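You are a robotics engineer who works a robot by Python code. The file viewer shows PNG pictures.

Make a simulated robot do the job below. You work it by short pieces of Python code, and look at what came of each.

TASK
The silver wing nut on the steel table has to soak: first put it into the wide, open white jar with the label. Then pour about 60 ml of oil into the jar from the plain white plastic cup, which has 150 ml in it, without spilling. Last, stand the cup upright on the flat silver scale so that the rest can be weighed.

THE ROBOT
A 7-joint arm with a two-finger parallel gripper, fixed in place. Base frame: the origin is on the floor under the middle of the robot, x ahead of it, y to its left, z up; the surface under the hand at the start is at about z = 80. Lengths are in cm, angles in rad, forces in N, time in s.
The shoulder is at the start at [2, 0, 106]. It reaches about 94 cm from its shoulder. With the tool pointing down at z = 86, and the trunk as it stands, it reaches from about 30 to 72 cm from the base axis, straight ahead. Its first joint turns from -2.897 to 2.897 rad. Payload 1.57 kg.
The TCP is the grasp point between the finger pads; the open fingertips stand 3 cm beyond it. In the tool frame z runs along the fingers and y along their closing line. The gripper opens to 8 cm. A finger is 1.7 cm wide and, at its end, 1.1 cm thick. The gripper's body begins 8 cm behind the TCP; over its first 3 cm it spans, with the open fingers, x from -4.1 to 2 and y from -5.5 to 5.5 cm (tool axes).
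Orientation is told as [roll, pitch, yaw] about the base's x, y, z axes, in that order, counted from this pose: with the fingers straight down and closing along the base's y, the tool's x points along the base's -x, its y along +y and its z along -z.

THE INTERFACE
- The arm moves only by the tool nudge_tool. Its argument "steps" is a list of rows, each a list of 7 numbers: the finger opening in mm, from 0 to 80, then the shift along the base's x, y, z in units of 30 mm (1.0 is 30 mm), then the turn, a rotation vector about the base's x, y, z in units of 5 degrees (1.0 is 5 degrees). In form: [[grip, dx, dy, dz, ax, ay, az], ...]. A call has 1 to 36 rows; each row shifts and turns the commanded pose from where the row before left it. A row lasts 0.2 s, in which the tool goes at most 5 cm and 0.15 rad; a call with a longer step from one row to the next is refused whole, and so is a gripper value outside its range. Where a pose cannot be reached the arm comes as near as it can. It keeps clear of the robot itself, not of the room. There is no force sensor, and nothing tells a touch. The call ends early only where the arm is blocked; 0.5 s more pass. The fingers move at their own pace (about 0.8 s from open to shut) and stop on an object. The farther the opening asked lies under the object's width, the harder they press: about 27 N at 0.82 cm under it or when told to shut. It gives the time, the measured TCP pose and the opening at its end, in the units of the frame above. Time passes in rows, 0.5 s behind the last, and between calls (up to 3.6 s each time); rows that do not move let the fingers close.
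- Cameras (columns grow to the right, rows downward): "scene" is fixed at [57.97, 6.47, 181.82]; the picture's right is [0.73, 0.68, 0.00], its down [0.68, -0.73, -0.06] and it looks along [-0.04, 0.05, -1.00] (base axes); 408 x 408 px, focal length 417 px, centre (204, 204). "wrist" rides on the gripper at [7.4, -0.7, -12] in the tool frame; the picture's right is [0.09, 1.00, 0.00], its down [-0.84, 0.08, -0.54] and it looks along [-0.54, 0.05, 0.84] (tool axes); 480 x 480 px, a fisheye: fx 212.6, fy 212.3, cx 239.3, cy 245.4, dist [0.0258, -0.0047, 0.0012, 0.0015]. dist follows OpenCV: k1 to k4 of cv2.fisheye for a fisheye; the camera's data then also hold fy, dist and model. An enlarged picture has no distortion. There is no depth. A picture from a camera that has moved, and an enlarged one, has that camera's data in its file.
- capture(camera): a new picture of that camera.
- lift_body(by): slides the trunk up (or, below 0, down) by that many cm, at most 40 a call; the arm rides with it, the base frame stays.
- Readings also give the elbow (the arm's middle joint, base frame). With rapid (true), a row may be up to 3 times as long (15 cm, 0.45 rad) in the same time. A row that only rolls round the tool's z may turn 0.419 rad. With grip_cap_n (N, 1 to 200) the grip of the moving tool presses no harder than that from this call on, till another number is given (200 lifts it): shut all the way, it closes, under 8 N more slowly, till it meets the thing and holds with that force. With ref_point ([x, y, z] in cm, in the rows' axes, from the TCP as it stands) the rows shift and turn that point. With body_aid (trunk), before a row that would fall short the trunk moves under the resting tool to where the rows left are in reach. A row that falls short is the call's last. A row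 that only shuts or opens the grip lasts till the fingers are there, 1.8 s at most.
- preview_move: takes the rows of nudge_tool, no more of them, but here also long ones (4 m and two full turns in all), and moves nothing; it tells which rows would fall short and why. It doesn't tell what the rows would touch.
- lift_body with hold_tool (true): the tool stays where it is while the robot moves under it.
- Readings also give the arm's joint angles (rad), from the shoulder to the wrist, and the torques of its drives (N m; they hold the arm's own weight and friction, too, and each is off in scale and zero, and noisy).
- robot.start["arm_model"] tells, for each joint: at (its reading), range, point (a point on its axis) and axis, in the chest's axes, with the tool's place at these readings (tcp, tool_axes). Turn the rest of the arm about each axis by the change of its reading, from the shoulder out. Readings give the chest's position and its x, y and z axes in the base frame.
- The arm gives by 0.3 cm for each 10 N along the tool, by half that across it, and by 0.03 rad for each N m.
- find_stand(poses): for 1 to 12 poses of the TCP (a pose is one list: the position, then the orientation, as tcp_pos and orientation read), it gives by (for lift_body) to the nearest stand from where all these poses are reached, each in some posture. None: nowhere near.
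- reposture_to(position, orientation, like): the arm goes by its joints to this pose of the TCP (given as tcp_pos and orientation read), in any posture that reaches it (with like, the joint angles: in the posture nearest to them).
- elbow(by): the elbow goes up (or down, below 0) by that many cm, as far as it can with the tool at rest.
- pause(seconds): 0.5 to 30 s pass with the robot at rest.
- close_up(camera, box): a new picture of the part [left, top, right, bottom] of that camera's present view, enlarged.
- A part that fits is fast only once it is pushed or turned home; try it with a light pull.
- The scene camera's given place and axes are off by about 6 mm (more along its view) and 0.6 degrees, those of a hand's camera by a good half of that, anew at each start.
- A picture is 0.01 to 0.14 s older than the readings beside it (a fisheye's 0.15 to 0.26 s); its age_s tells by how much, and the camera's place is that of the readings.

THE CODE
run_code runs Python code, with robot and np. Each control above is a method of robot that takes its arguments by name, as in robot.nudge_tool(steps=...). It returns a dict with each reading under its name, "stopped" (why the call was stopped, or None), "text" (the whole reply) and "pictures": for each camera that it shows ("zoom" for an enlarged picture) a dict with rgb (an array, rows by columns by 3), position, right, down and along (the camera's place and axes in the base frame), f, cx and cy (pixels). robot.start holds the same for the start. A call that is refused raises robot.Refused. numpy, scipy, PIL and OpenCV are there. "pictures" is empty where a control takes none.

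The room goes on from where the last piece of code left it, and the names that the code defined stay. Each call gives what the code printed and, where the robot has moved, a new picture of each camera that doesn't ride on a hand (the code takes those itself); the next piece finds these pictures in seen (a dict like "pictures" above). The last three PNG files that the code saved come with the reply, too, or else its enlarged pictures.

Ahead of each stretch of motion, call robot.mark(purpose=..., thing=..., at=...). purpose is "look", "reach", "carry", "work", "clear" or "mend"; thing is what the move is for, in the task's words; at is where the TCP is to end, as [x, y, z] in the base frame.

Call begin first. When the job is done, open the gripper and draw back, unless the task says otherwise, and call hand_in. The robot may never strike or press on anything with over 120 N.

Request:
begin()

```text
The code runs in /workdir/runs/start0.
clock: 0.0
tcp_pos: [40.62, 26.64, 116.34]
orientation: [-0.001, -0.001, 0.0]
width: 8.01
joint angles: [-0.656, 0.234, -0.065, 1.478, 0.016, 1.429, 0.592]
joint torques: [0.35, -15.59, -1.12, -7.97, -0.02, 0.04, 0.02]
elbow: [11.52, 7.1, 140.01]
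trunk travel left (down, up): [-7.5, 4.0]
chest position: [-0.02, 0.06, 106.03]
chest axes: [[1.0, -0.0002, 0.0], [0.0002, 1.0, 0.0], [0.0, 0.0, 1.0]]
at 0 s; pictures: scene
```

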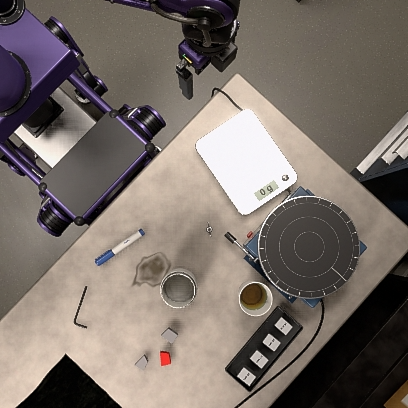

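```python
import json
from PIL import Image
def short(d):
    for k,v in d.items():
        if k=='pictures':
            for c,p in v.items(): print(c,{kk:vv for kk,vv in p.items() if kk!='rgb'})
        else: print(k,v)
short(robot.start)
r=robot.close_up(camera='scene',box=[140,190,300,350])
short(r)
r2=robot.close_up(camera='scene',box=[180,90,330,240])
w=robot.capture(camera='wrist'); short(w)
Image.fromarray(r['pictures']['zoom']['rgb']).save('a.png')
Image.fromarray(r2['pictures']['zoom']['rgb']).save('b.png')
Image.fromarray(w['pictures']['wrist']['rgb']).save('c.png')
```

```text
stopped None
text clock: 0.0
tcp_pos: [40.62, 26.64, 116.34]
orientation: [-0.001, -0.001, 0.0]
width: 8.01
joint angles: [-0.656, 0.234, -0.065, 1.478, 0.016, 1.429, 0.592]
joint torques: [0.35, -15.59, -1.12, -7.97, -0.02, 0.04, 0.02]
elbow: [11.52, 7.1, 140.01]
trunk travel left (down, up): [-7.5, 4.0]
chest position: [-0.02, 0.06, 106.03]
chest axes: [[1.0, -0.0002, 0.0], [0.0002, 1.0, 0.0], [0.0, 0.0, 1.0]]
clock 0.0
tcp_pos [40.62, 26.64, 116.34]
orientation [-0.001, -0.001, 0.0]
width 8.01
joint angles [-0.656, 0.234, -0.065, 1.478, 0.016, 1.429, 0.592]
joint torques [0.35, -15.59, -1.12, -7.97, -0.02, 0.04, 0.02]
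elbow [11.52, 7.1, 140.01]
trunk travel left (down, up) [-7.5, 4.0]
chest position [-0.02, 0.06, 106.03]
chest axes [[1.0, -0.0002, 0.0], [0.0002, 1.0, 0.0], [0.0, 0.0, 1.0]]
scene {'position': array([ 57.97,   6.47, 181.82]), 'right': array([0.7306, 0.6828, 0.    ]), 'down': array([ 0.6814, -0.7291, -0.0637]), 'along': array([-0.0435,  0.0465, -0.998 ]), 'f': 417.3, 'cx': 204.0, 'cy': 204.0, 'age_s': 0.027}
wrist {'position': array([ 33.19,  26.03, 128.33]), 'right': array([-9.070e-02,  9.959e-01,  2.000e-04]), 'down': array([0.8368, 0.0761, 0.5421]), 'along': array([ 0.5399,  0.0494, -0.8403]), 'f': 212.6, 'cx': 239.3, 'cy': 245.4, 'fy': 212.3, 'dist': array([ 0.0258, -0.0047,  0.0012,  0.0015]), 'model': 'fisheye', 'age_s': 0.19}
arm_model {'at': [-0.65537, 0.23405, -0.06388, 1.47847, 0.01501, 1.4296, 0.59132], 'range': [[-2.86234, 2.86234], [-1.46608, 2.05949], [-2.56563, 2.56563], [0.03491, 2.56563], [-2.86234, 2.86234], [-2.00713, 2.00713], [-3.00197, 3.00197]], 'point': [[2.0, 0.0, -15.0], [2.0, 0.0, 0.0], [3.99, 1.53, 10.51], [11.53, 7.04, 34.19], [21.13, 13.54, 36.17], [40.69, 26.67, 32.82], [40.69, 26.67, 25.82]], 'axis': [[0.0, 0.0, -1.0], [-0.6095, 0.7928, 0.0], [0.1838, 0.1413, 0.9727], [-0.559, 0.829, -0.0148], [0.822, 0.5517, -0.1408], [-0.5573, 0.8303, 0.0001], [0.0, 0.0001, -1.0]], 'slides': [False, False, False, False, False, False, False], 'tcp': [40.69, 26.68, 10.32], 'tool_axes': [[-1.0, 0.0002, 0.0], [0.0002, 1.0, 0.0001], [0.0, 0.0001, -1.0]]}
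stopped None
text 2.55 times; it has an f, cx and cy of its own
2.55 times; it has an f, cx and cy of its own 
zoom {'position': array([ 57.97,   6.47, 181.82]), 'right': array([0.7306, 0.6828, 0.    ]), 'down': array([ 0.6814, -0.7291, -0.0637]), 'along': array([-0.0435,  0.0465, -0.998 ]), 'f': 1064.0, 'cx': 163.2, 'cy': 35.7, 'age_s': 0.027}
stopped None
text taken
taken 
wrist {'position': array([ 33.19,  26.03, 128.33]), 'right': array([-9.070e-02,  9.959e-01,  2.000e-04]), 'down': array([0.8368, 0.0761, 0.5421]), 'along': array([ 0.5399,  0.0494, -0.8403]), 'f': 212.6, 'cx': 239.3, 'cy': 245.4, 'fy': 212.3, 'dist': array([ 0.0258, -0.0047,  0.0012,  0.0015]), 'model': 'fisheye', 'age_s': 0.19}
at 0 s; pictures: a.png, b.png, c.png
```

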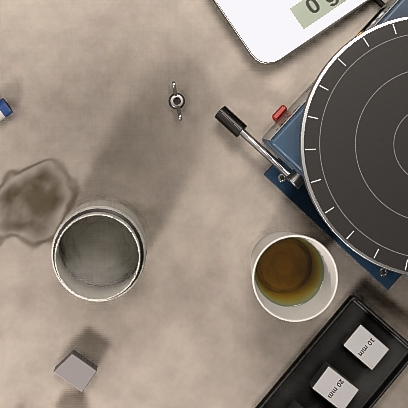

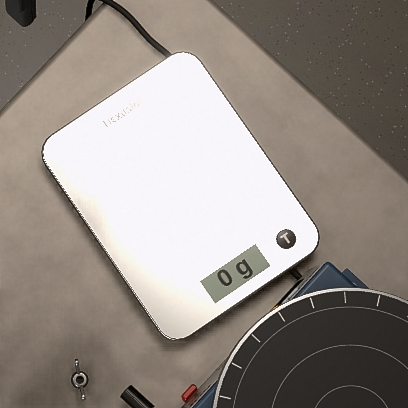

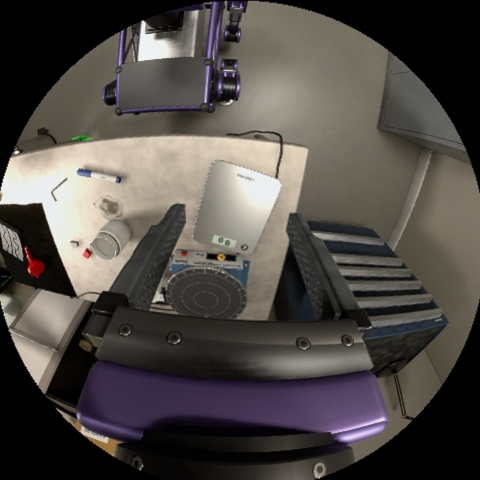

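```python
import cv2
def ray(p,u,v):
    if p.get('model')=='fisheye':
        K=np.array([[p['f'],0,p['cx']],[0,p['fy'],p['cy']],[0,0,1.]])
        x=(u-p['cx'])/p['f']; y=(v-p['cy'])/p['fy']; td=np.hypot(x,y); th=td; k=p['dist']
        for i in range(30): th=td/(1+k[0]*th**2+k[1]*th**4+k[2]*th**6+k[3]*th**8)
        s=np.sin(th)/max(td,1e-9)
        d=x*s*p['right']+y*s*p['down']+np.cos(th)*p['along']
    else:
        d=(u-p['cx'])/p['f']*p['right']+(v-p['cy'])/p['f']*p['down']+p['along']
    return d/np.linalg.norm(d)
def onz(p,u,v,z):
    d=ray(p,u,v); return p['position']+d*(z-p['position'][2])/d[2]
def proj(p,X):
    X=np.atleast_2d(X)-p['position']
    x=X@p['right']; y=X@p['down']; z=X@p['along']
    if p.get('model')=='fisheye':
        r=np.hypot(x,y); th=np.arctan2(r,z); k=p['dist']; td=th*(1+k[0]*th**2+k[1]*th**4+k[2]*th**6+k[3]*th**8)
        return np.c_[p['cx']+p['f']*td*x/r,p['cy']+p['fy']*td*y/r]
    return np.c_[p['cx']+p['f']*x/z,p['cy']+p['f']*y/z]
def tri(obs):
    A=np.zeros((3,3));b=np.zeros(3)
    for p,u,v in obs:
        d=ray(p,u,v);M=np.eye(3)-np.outer(d,d);A+=M;b+=M@p['position']
    X=np.linalg.solve(A,b)
    return X,[np.linalg.norm(np.cross(X-p['position'],ray(p,u,v))) for p,u,v in obs]
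def zoom(cam,box): return robot.close_up(camera=cam,box=box)['pictures']['zoom']
def save(p,name,s=2):
    im=Image.fromarray(p['rgb'] if isinstance(p,dict) else p); im.resize((im.width*s,im.height*s),Image.LANCZOS).save(name)
S0=robot.start['pictures']['scene']; W0=w['pictures']['wrist']
zj=zoom('scene',[145,255,213,323]); zc=zoom('scene',[222,264,290,332]); zw=zoom('wrist',[65,185,155,275])
save(zj,'a.png');save(zc,'b.png');save(zw,'c.png')
for p in (zj,zc,zw): print({k:v for k,v in p.items() if k!='rgb'},p['rgb'].shape)
```

```text
{'position': array([ 57.97,   6.47, 181.82]), 'right': array([0.7306, 0.6828, 0.    ]), 'down': array([ 0.6814, -0.7291, -0.0637]), 'along': array([-0.0435,  0.0465, -0.998 ]), 'f': 2503.6, 'cx': 354.0, 'cy': -306.0, 'age_s': 0.027} (408, 408, 3)
{'position': array([ 57.97,   6.47, 181.82]), 'right': array([0.7306, 0.6828, 0.    ]), 'down': array([ 0.6814, -0.7291, -0.0637]), 'along': array([-0.0435,  0.0465, -0.998 ]), 'f': 2503.6, 'cx': -108.0, 'cy': -360.0, 'age_s': 0.027} (408, 408, 3)
{'position': array([ 33.19,  26.03, 128.33]), 'right': array([-9.070e-02,  9.959e-01,  2.000e-04]), 'down': array([0.8368, 0.0761, 0.5421]), 'along': array([ 0.5399,  0.0494, -0.8403]), 'f': 722.0, 'cx': 781.4, 'cy': 310.8, 'age_s': 0.19} (480, 480, 3)
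at 0 s; pictures: a.png, b.png, c.png
```

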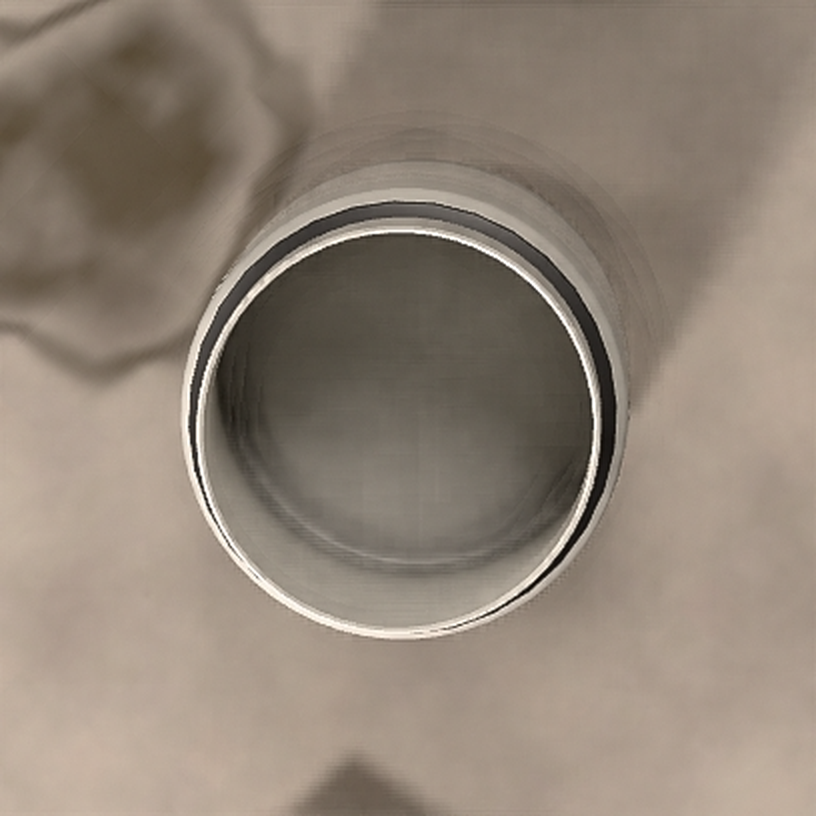

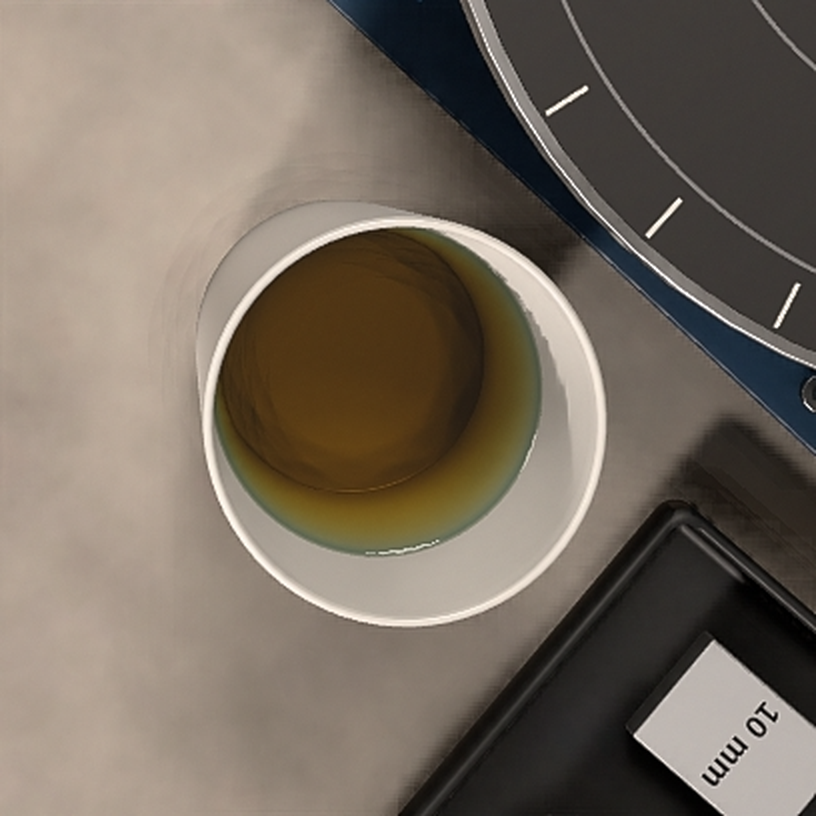

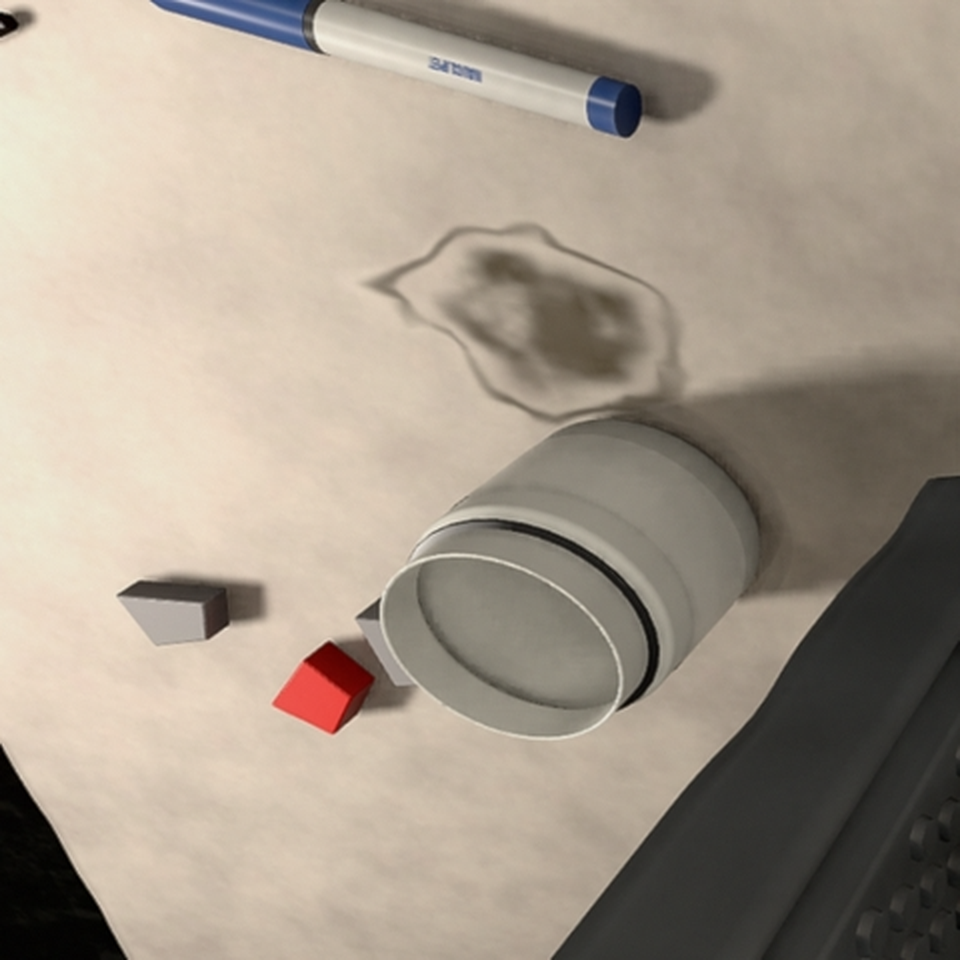

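```python
za=zoom('wrist',[0,130,160,330]); zb=zoom('wrist',[140,130,320,330]); zn=zoom('scene',[180,200,240,260])
save(za,'a.png');save(zb,'b.png');save(zn,'c.png')
for p in (za,zb,zn): print({k:v for k,v in p.items() if k!='rgb'},p['rgb'].shape)
```

```text
{'position': array([ 33.19,  26.03, 128.33]), 'right': array([-9.070e-02,  9.959e-01,  2.000e-04]), 'down': array([0.8368, 0.0761, 0.5421]), 'along': array([ 0.5399,  0.0494, -0.8403]), 'f': 111.9, 'cx': 239.8, 'cy': 239.8, 'age_s': 0.19} (480, 480, 3)
{'position': array([ 33.19,  26.03, 128.33]), 'right': array([-9.070e-02,  9.959e-01,  2.000e-04]), 'down': array([0.8368, 0.0761, 0.5421]), 'along': array([ 0.5399,  0.0494, -0.8403]), 'f': 435.5, 'cx': 265.4, 'cy': 282.9, 'age_s': 0.19} (480, 480, 3)
{'position': array([ 57.97,   6.47, 181.82]), 'right': array([0.7306, 0.6828, 0.    ]), 'down': array([ 0.6814, -0.7291, -0.0637]), 'along': array([-0.0435,  0.0465, -0.998 ]), 'f': 2837.4, 'cx': 163.2, 'cy': 27.2, 'age_s': 0.027} (408, 408, 3)
at 0 s; pictures: a.png, b.png, c.png
```

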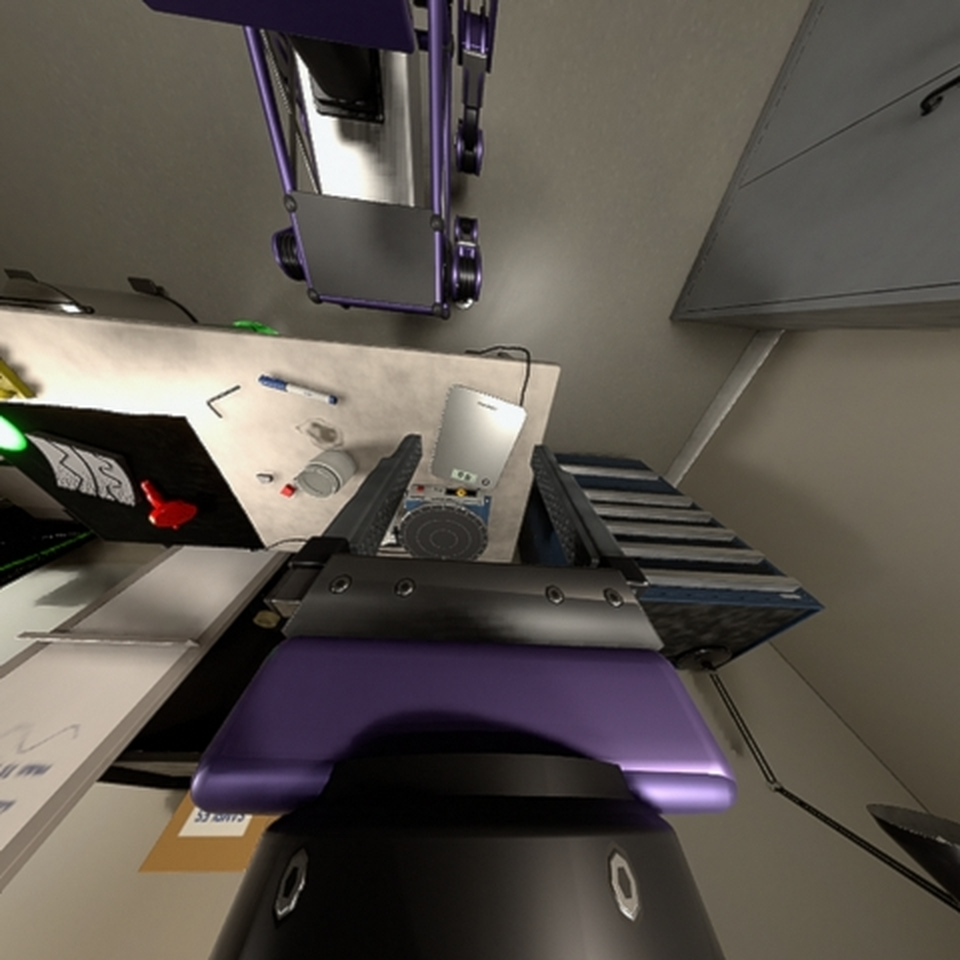

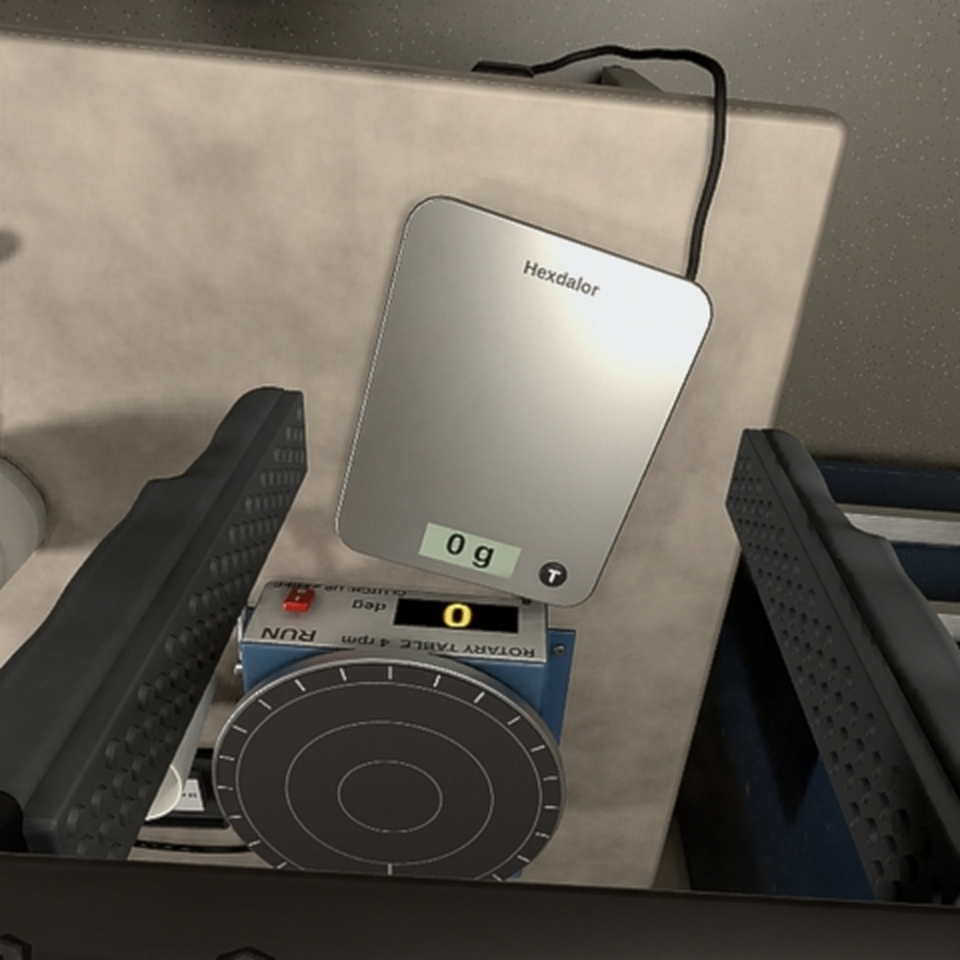

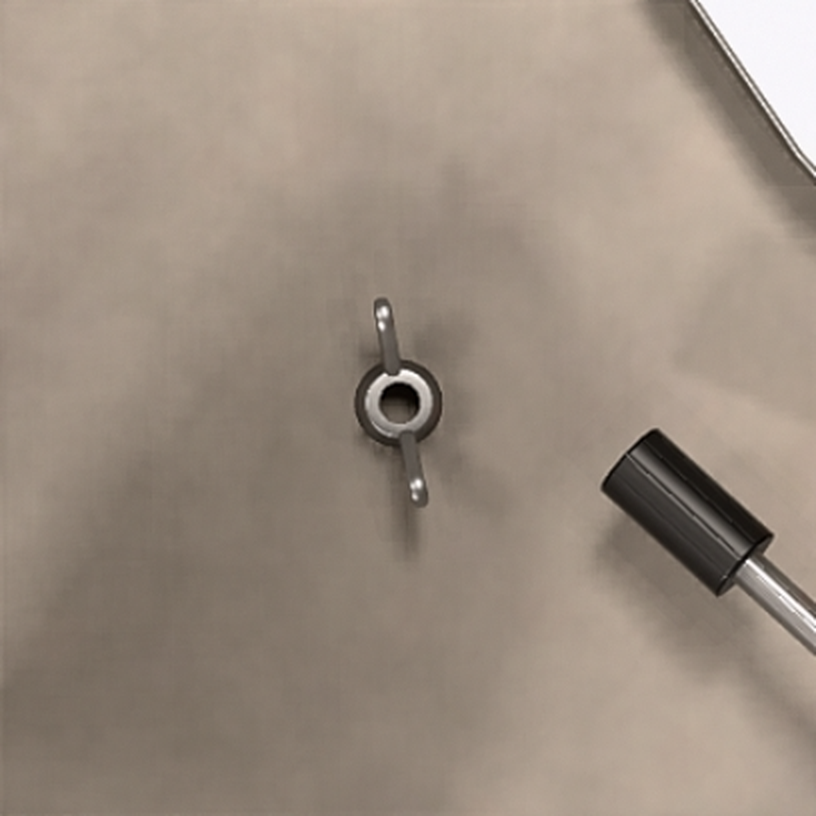

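```python
zs=r2['pictures']['zoom']; zt=zoom('scene',[215,180,375,340]); zp=zoom('scene',[85,215,215,375])
save(zt,'a.png'); save(zp,'b.png'); save(zs,'c.png')
print('T',tri([(zs,286,239),(zb,553/2,575/2)]))
print('rot',tri([(S0,309.5,246),(zb,390/2,796/2)]))
print('jar rim',tri([(zj,398/2,431/2),(zw,502/2,646/2)]))
print('nut',onz(zn,199.5,201,80.5))
print('cup',onz(zc,405/2,423/2,89))
for p in (zt,zp,zs): print(p['f'],p['cx'],p['cy'])
```

```text
T (array([63.74241085, 29.75215979, 81.36199921]), [np.float64(0.5480090523114108), np.float64(0.5480090523114028)])
rot (array([77.64617752, 20.41915164, 88.21009854]), [np.float64(0.37909289600408463), np.float64(0.37909289600408663)])
jar rim (array([63.04793238, -7.04764718, 88.15294312]), [np.float64(0.21712687613511786), np.float64(0.2171268761351283)])
nut [58.73703632  7.53948412 80.5       ]
cup [76.54737671  3.23854796 89.        ]
1064.0 -28.0 61.2
1064.0 341.7 -28.0
1135.0 65.3 310.1
at 0 s; pictures: a.png, b.png, c.png
```

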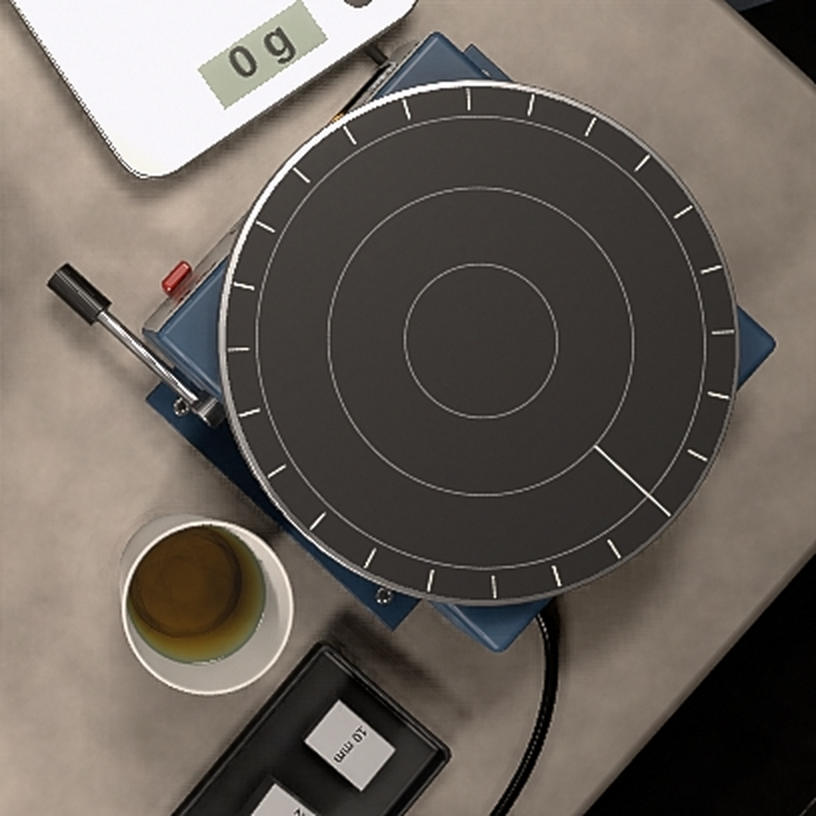

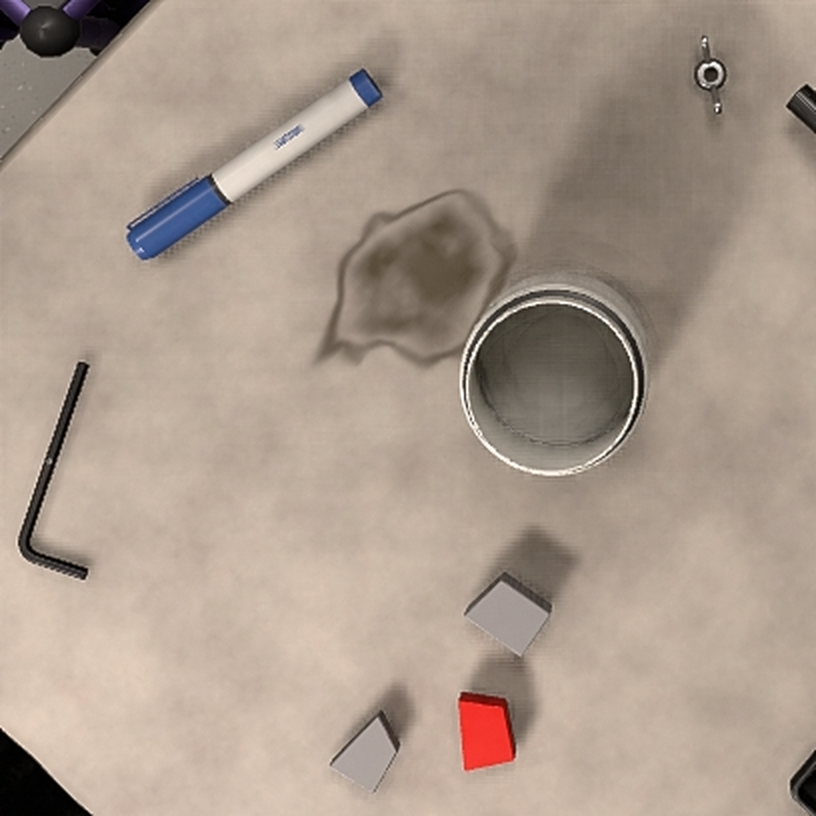

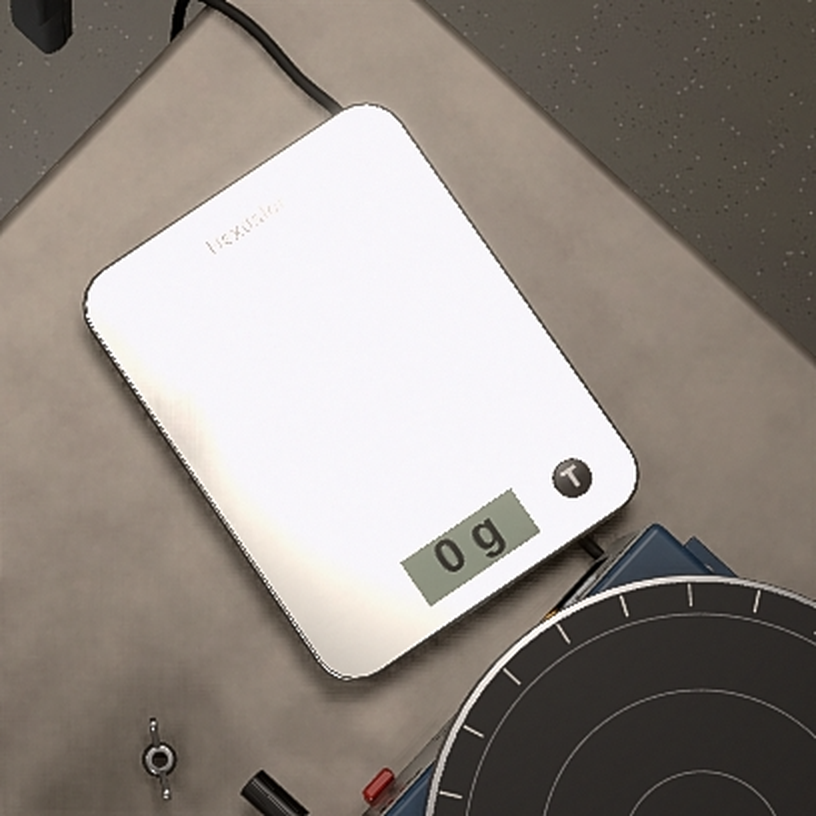

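```python
from scipy.spatial.transform import Rotation as Rot, Slerp
from scipy.optimize import least_squares
AM=robot.start['arm_model']; R0=np.diag([-1.,1,-1])
def Rof(o): return Rot.from_euler('xyz',o).as_matrix()@R0
def oof(R): return Rot.from_matrix(R@R0).as_euler('xyz')
def fk(q,chest=np.array([0,0,106.]),pts=False):
    R=np.eye(3);t=np.zeros(3);P=[]
    for i in range(7):
        a=np.array(AM['axis'][i]);a=a/np.linalg.norm(a);p=np.array(AM['point'][i])
        P.append(R@p+t+chest)
        Ri=Rot.from_rotvec(a*(q[i]-AM['at'][i])).as_matrix()
        t=t+R@(p-Ri@p);R=R@Ri
    out=(R@np.array(AM['tcp'])+t+chest,R@np.array(AM['tool_axes']).T)
    return out+(P,) if pts else out
def Ryaw(d): return Rot.from_euler('z',d,degrees=True).as_matrix()@R0
def Rside(psi,al):  # camera on top, pointing to azimuth psi, al below the horizontal
    p,a=np.radians([psi,al]); z=np.array([np.cos(p)*np.cos(a),np.sin(p)*np.cos(a),-np.sin(a)])
    x=np.array([np.cos(p)*np.sin(a),np.sin(p)*np.sin(a),np.cos(a)]); return np.c_[x,np.cross(z,x),z]
def rows_from(poses,grips,p0,Rr0):
    rows=[];p=p0;R=Rr0
    for (pp,RR),g in zip(poses,grips):
        rows.append([float(g)]+list((pp-p)/3)+list(Rot.from_matrix(RR@R.T).as_rotvec()/np.radians(5)));p=pp;R=RR
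    return [[float(x) for x in r] for r in rows]
st=robot.start
p0=np.array(st['tcp_pos']);Rr0=Rof(st['orientation'])
way=[(np.array([49,17,108.]),Ryaw(70)),(np.array([58.7,7.5,93]),Ryaw(144)),(np.array([58.7,7.5,83.3]),Ryaw(144)),(np.array([58.7,7.5,95]),Ryaw(144)),(np.array([63,-7,95.]),Ryaw(150)),(np.array([63,-7,84.]),Ryaw(150)),(np.array([63,-7,96.]),Ryaw(150)),(np.array([68,1.5,95.]),Rside(12,45)),(np.array([76,3.2,86.]),Rside(12,45)),(np.array([74,1,96.]),Rside(12,45)),(np.array([63,-1,95.]),Rside(5,45)),(np.array([63,-1,95.]),Rot.from_euler('x',65,degrees=True).as_matrix()@Rside(5,45)),(np.array([63,-1,95.]),Rside(5,45)),(np.array([54,24,88.]),Rside(25,45))]
print(robot.preview_move(steps=rows_from(way,[80]*len(way),p0,Rr0)))
zh=zoom('scene',[150,0,270,120]); save(zh,'a.png')
print(proj(zh,[p0,p0+[0,0,-3],W0['position'],p0+[0,5.5,8],p0+[0,-5.5,8]])*2)
```

```text
{'stopped': None, 'text': 'every row is in reach', 'every row is in reach': '', 'pictures': {}}
[[413.59295842 440.97940882]
 [411.60967593 489.1721596 ]
 [123.85807942 -34.25333489]
 [599.2863199  101.48314989]
 [238.88258194 477.29719765]]
at 0 s; pictures: scene, a.png
```

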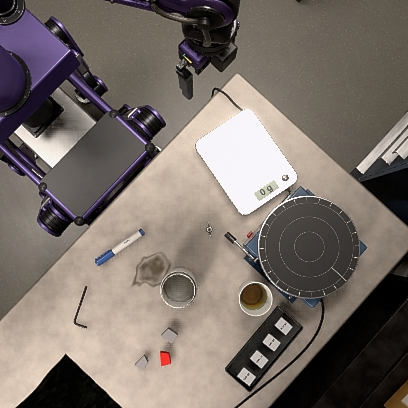

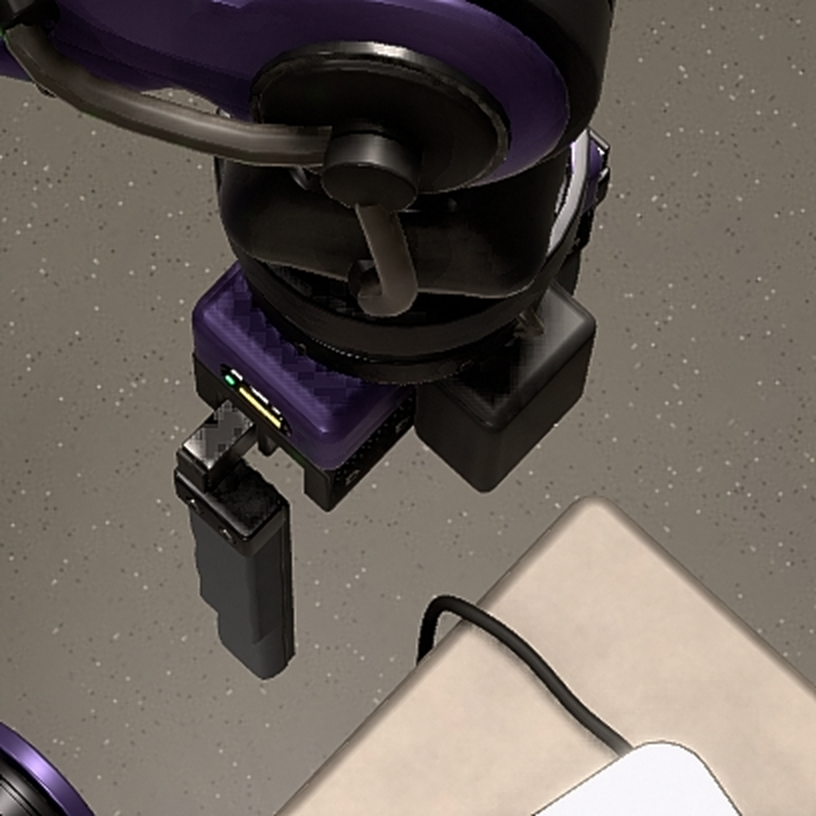

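```python
from scipy.interpolate import CubicSpline, PchipInterpolator
C={'p':p0.copy(),'R':Ryaw(0),'g':80.}
LOG=[]
def prof(n,acc=0.3):
    t=(np.arange(2000)+.5)/2000; v=np.minimum(1,np.minimum(t,1-t)/acc); v=np.sin(v*np.pi/2)
    s=np.r_[0,np.cumsum(v)];s/=s[-1]; return np.interp(np.arange(1,n+1)/n,np.linspace(0,1,2001),s)
def path(way,n=None,vmax=3.0,wmax=0.14,acc=0.3,start=None):
    s0=start or (C['p'],C['R'])
    P=np.array([s0[0]]+[np.array(w[0],float) for w in way]);Rs=[s0[1]]+[w[1] for w in way]
    d=[max(np.linalg.norm(P[i+1]-P[i])/vmax,Rot.from_matrix(Rs[i+1]@Rs[i].T).magnitude()/wmax,1e-3) for i in range(len(way))]
    T=np.r_[0,np.cumsum(d)];sp=PchipInterpolator(T,P);sl=Slerp(T,Rot.from_matrix(np.array(Rs)))
    m=n or max(3,int(T[-1]))
    while True:
        ts=np.clip(prof(m,acc)*T[-1],0,T[-1]);poses=[(sp(t),sl(t).as_matrix()) for t in ts]
        r=np.array(rows_from(poses,[0]*m,*s0))
        if n or (np.linalg.norm(r[:,1:4],axis=1).max()*3<=vmax*1.15 and np.linalg.norm(r[:,4:],axis=1).max()*np.radians(5)<=min(wmax*1.05,0.149)): return poses
        m+=1
def rep(r):
    print({k:r.get(k) for k in ('clock','tcp_pos','orientation','width','stopped')},r.get('joint angles'),r.get('chest position'))
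def go(poses,grips=None,prev=False,**kw):
    if grips is None: grips=C['g']
    if np.isscalar(grips): grips=[grips]*len(poses)
    rows=rows_from(poses,grips,C['p'],C['R'])
    if prev: return robot.preview_move(steps=rows)['text']
    r=robot.nudge_tool(steps=rows,**kw);C['p'],C['R']=poses[-1][0].copy(),poses[-1][1].copy();C['g']=grips[-1];LOG.append(r);rep(r)
    print('err',np.round(np.array(r['tcp_pos'])-C['p'],2),np.round(np.degrees(Rot.from_matrix(Rof(r['orientation'])@C['R'].T).as_rotvec()),2),len(rows))
    return r
robot.mark(purpose='reach',thing='silver wing nut',at=[58.7,7.5,83.2])
ps=path([((50,16,106),Ryaw(50))])
r=go(ps,list(np.linspace(80,50,len(ps))));print(r['text'])
W1=robot.capture(camera='wrist')['pictures']['wrist'];save(W1,'a.png')
```

```text
{'clock': 2.0, 'tcp_pos': [50.06, 16.11, 106.07], 'orientation': [-0.002, 0.005, 0.873], 'width': 4.99, 'stopped': None} [-0.342, 0.386, -0.023, 1.564, 0.005, 1.196, -0.555] [-0.03, 0.06, 106.03]
err [0.06 0.11 0.07] [-0.29  0.1   0.02] 8
clock: 2.0
tcp_pos: [50.06, 16.11, 106.07]
orientation: [-0.002, 0.005, 0.873]
width: 4.99
joint angles: [-0.342, 0.386, -0.023, 1.564, 0.005, 1.196, -0.555]
joint torques: [0.07, -19.12, -0.62, -7.29, -0.11, -0.16, 0.01]
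elbow: [18.06, 5.3, 137.82]
joints allow a turn about the tool's z of: [4.363, -2.618]
trunk travel left (down, up): [-7.5, 4.0]
chest position: [-0.03, 0.06, 106.03]
chest axes: [[1.0, 0.0, 0.0001], [0.0, 1.0, 0.0], [-0.0001, 0.0, 1.0]]
at 2 s; pictures: scene, a.png
```

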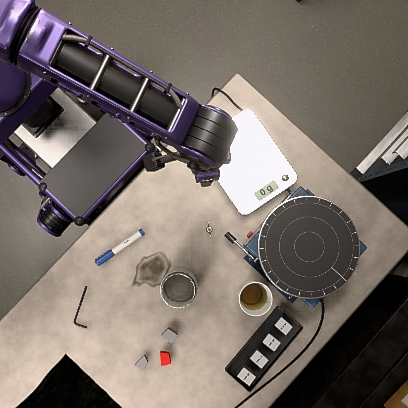

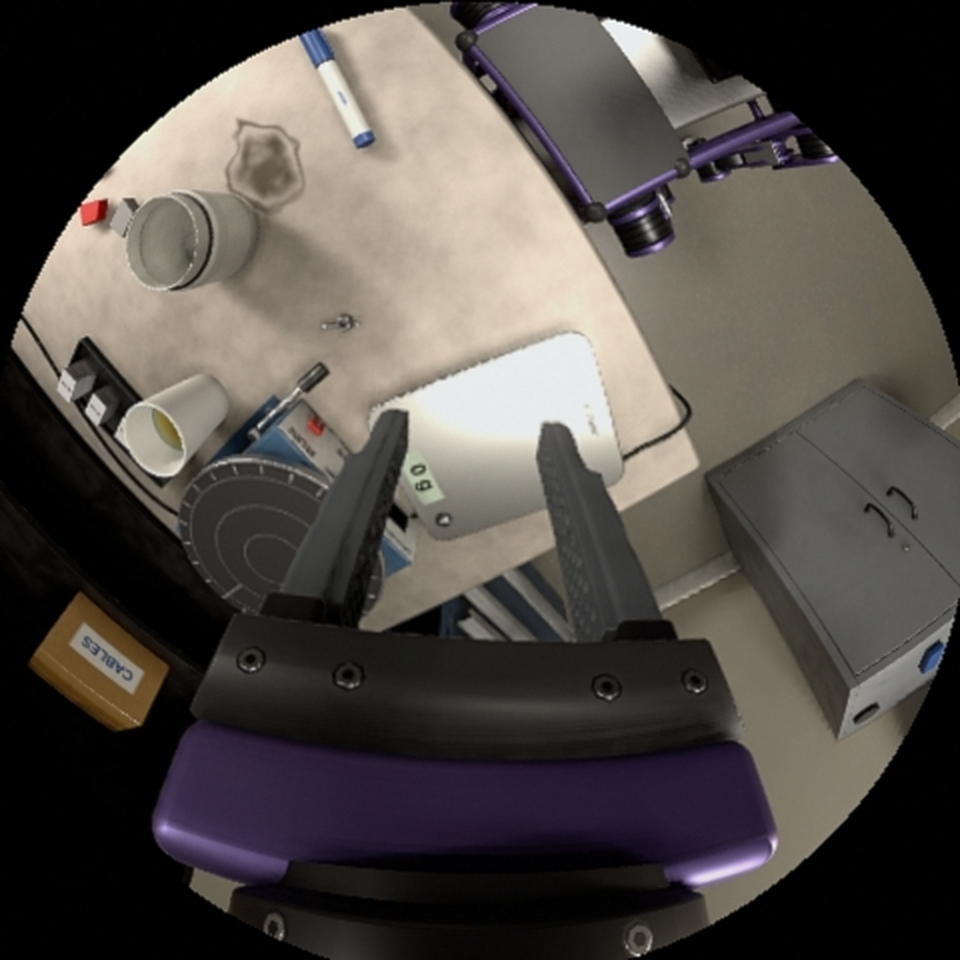

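```python
w1c=zoom('wrist',[50,178,122,250]); w1j=zoom('wrist',[50,55,160,165]); w1n=zoom('wrist',[115,140,205,230])
save(w1c,'a.png');save(w1j,'b.png');save(w1n,'c.png')
w1s=zoom('wrist',[175,150,325,300]); ST1=LOG[-1]
for p in (w1c,w1j,w1n,w1s): print(p['f'],p['cx'],p['cy'],p['position'],p['along'])
```

```text
745.4 934.5 395.7 [ 45.77  10.18 118.02] [ 0.3065  0.4424 -0.8428]
276.6 593.0 593.0 [ 45.77  10.18 118.02] [ 0.3065  0.4424 -0.8428]
862.7 620.6 535.1 [ 45.77  10.18 118.02] [ 0.3065  0.4424 -0.8428]
609.1 202.6 310.0 [ 45.77  10.18 118.02] [ 0.3065  0.4424 -0.8428]
at 2 s; pictures: a.png, b.png, c.png
```

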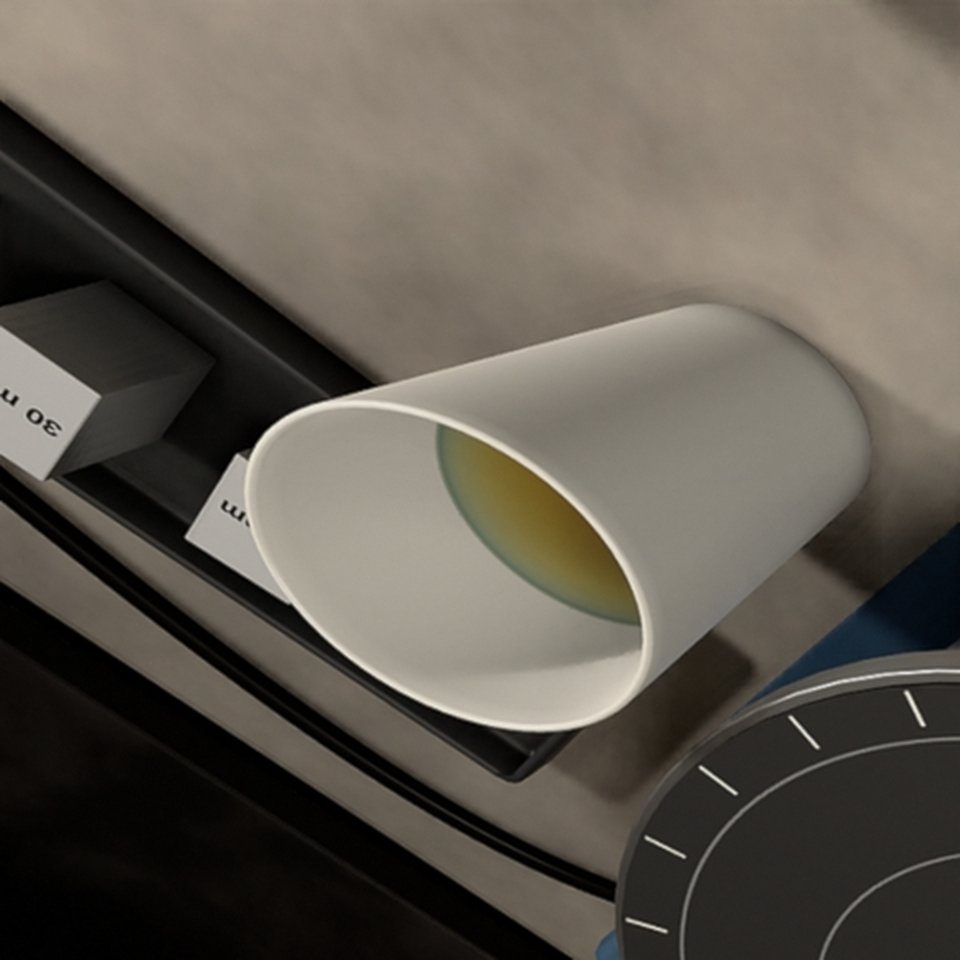

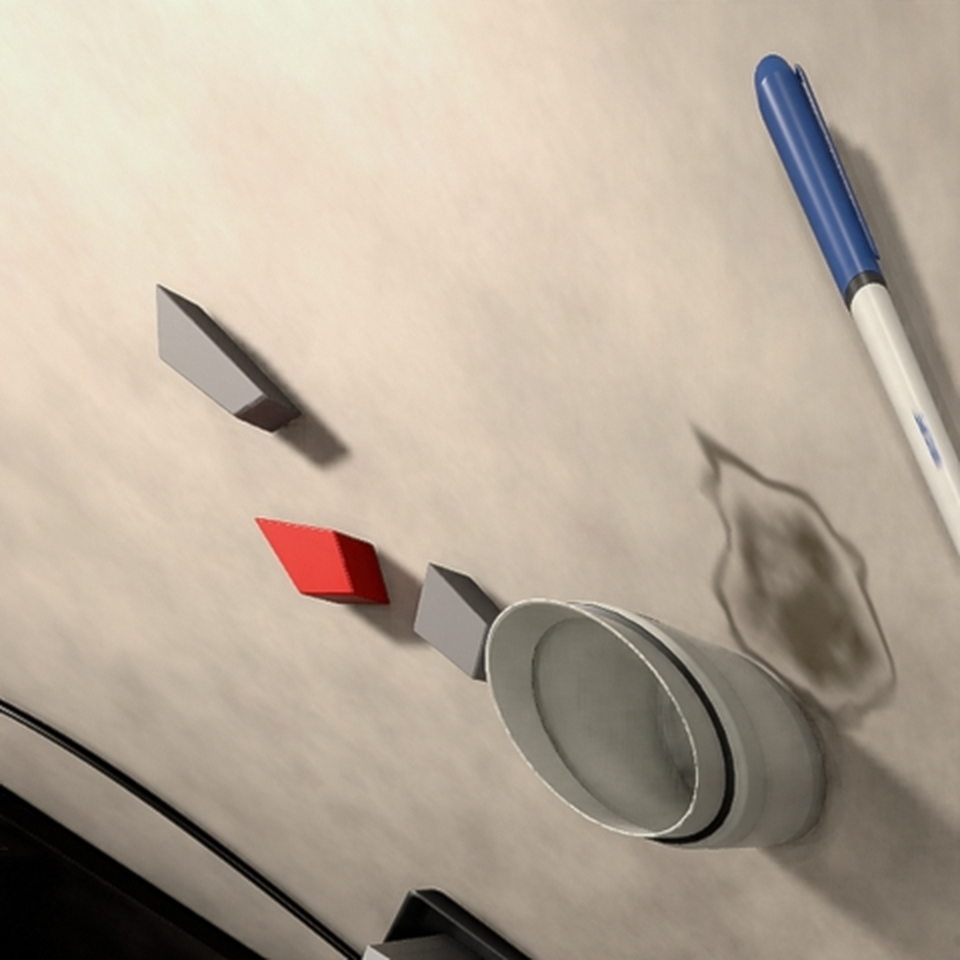

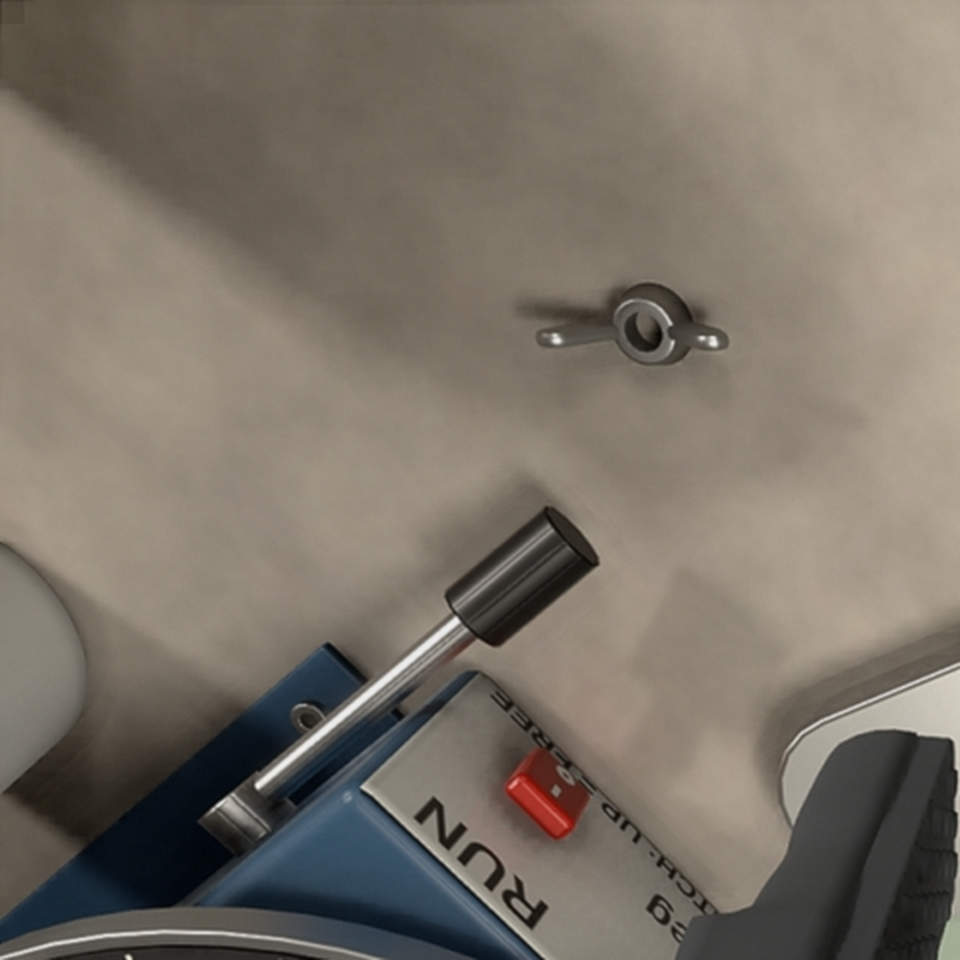

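```python
print('nut top',tri([(zn,399/2,402/2),(w1n,643/2,329/2)]))
print('knob end',tri([(zn,629/2,459/2),(w1n,573/2,536/2)]))
print('stain tip',tri([(zp,318/2,361/2),(w1j,694/2,425/2),(zw,368/2,286/2)]))
print('cup rim',tri([(zc,405/2,423/2),(w1c,465/2,570/2)]))
save(w1s,'b.png')
ps=path([((58.5,7.5,92),Ryaw(144))])
r=go(ps,list(np.linspace(50,32,len(ps))))
W2=robot.capture(camera='wrist')['pictures']['wrist'];save(W2,'a.png');ST2=r
```

```text
nut top (array([58.80170284,  7.96167784, 81.65731339]), [np.float64(0.4405417770403884), np.float64(0.4405417770403874)])
knob end (array([62.338735  ,  9.98292834, 82.95542106]), [np.float64(0.4636398557828163), np.float64(0.4636398557828184)])
stain tip (array([ 54.8354962 , -15.09623464,  78.62492938]), [np.float64(0.5395557929155211), np.float64(0.43992818260212696), np.float64(0.29705088103680594)])
cup rim (array([76.44653571,  3.75878386, 89.98472091]), [np.float64(0.4953875157476583), np.float64(0.49538751574766243)])
{'clock': 5.3, 'tcp_pos': [58.5, 7.51, 92.05], 'orientation': [0.004, -0.004, 2.515], 'width': 3.27, 'stopped': None} [0.054, 0.724, 0.283, 1.457, -0.222, 0.997, -2.231] [-0.01, 0.05, 106.03]
err [0.   0.01 0.05] [-0.05  0.32  0.1 ] 15
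at 5 s; pictures: scene, b.png, a.png
```

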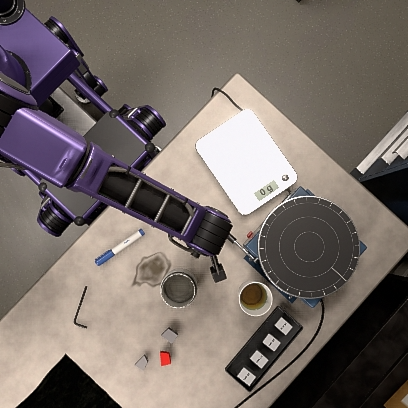

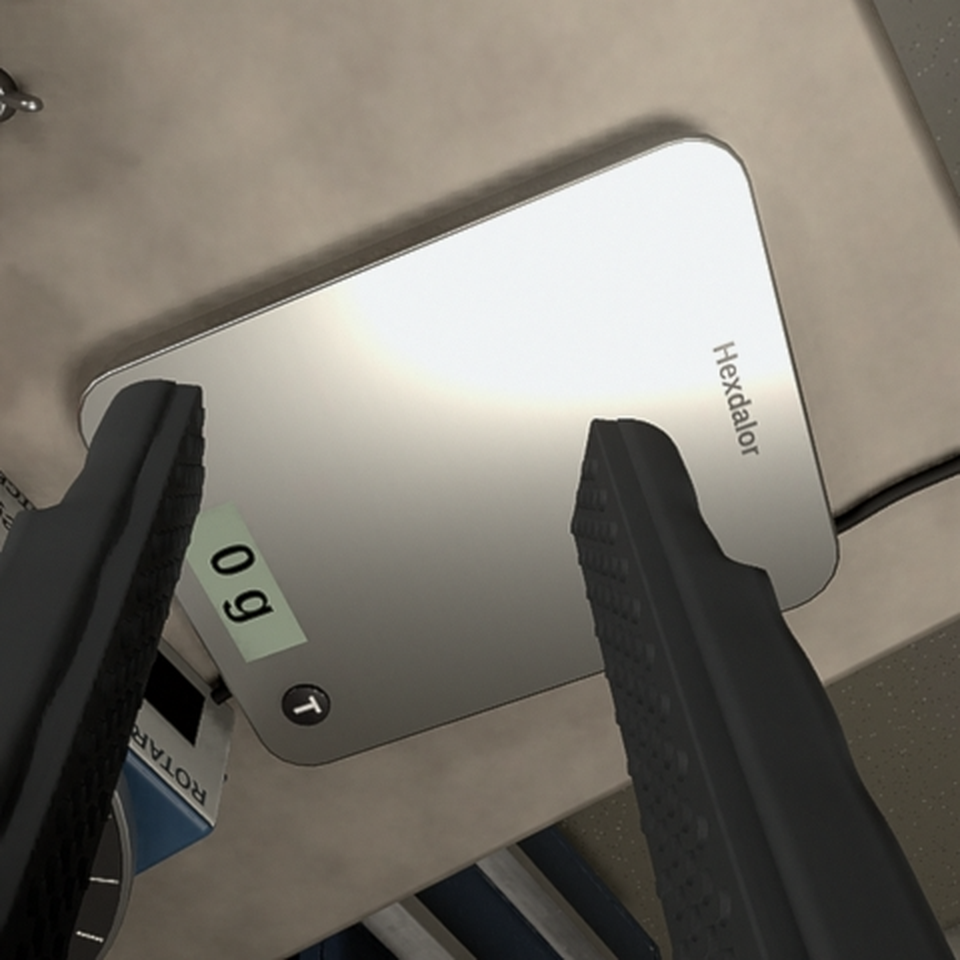

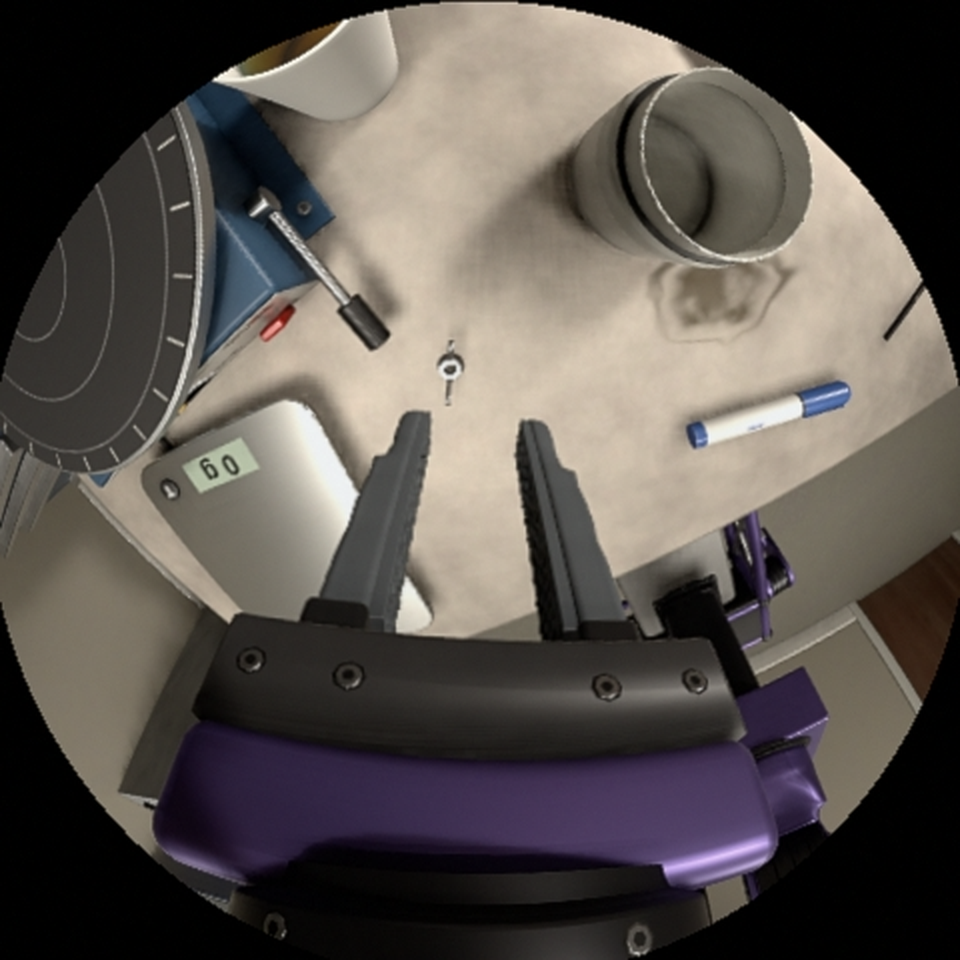

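```python
w2n=zoom('wrist',[165,135,295,265]); w2j=zoom('wrist',[275,60,435,230]); w2s=zoom('wrist',[65,80,205,270])
w2c=zoom('wrist',[100,5,210,115]);w2j2=zoom('wrist',[280,25,410,155])
save(w2n,'a.png');save(w2j,'b.png');save(w2s,'c.png')
for p in (w2n,w2j,w2s,w2c,w2j2): print(p['f'],p['cx'],p['cy'],p['position'],p['along'])
```

```text
693.5 276.6 412.1 [ 64.76   3.93 104.05] [-0.4687  0.2764 -0.839 ]
231.7 -17.2 496.8 [ 64.76   3.93 104.05] [-0.4687  0.2764 -0.839 ]
320.7 493.5 432.3 [ 64.76   3.93 104.05] [-0.4687  0.2764 -0.839 ]
241.5 517.8 517.8 [ 64.76   3.93 104.05] [-0.4687  0.2764 -0.839 ]
247.5 -51.0 530.7 [ 64.76   3.93 104.05] [-0.4687  0.2764 -0.839 ]
at 5 s; pictures: a.png, b.png, c.png
```

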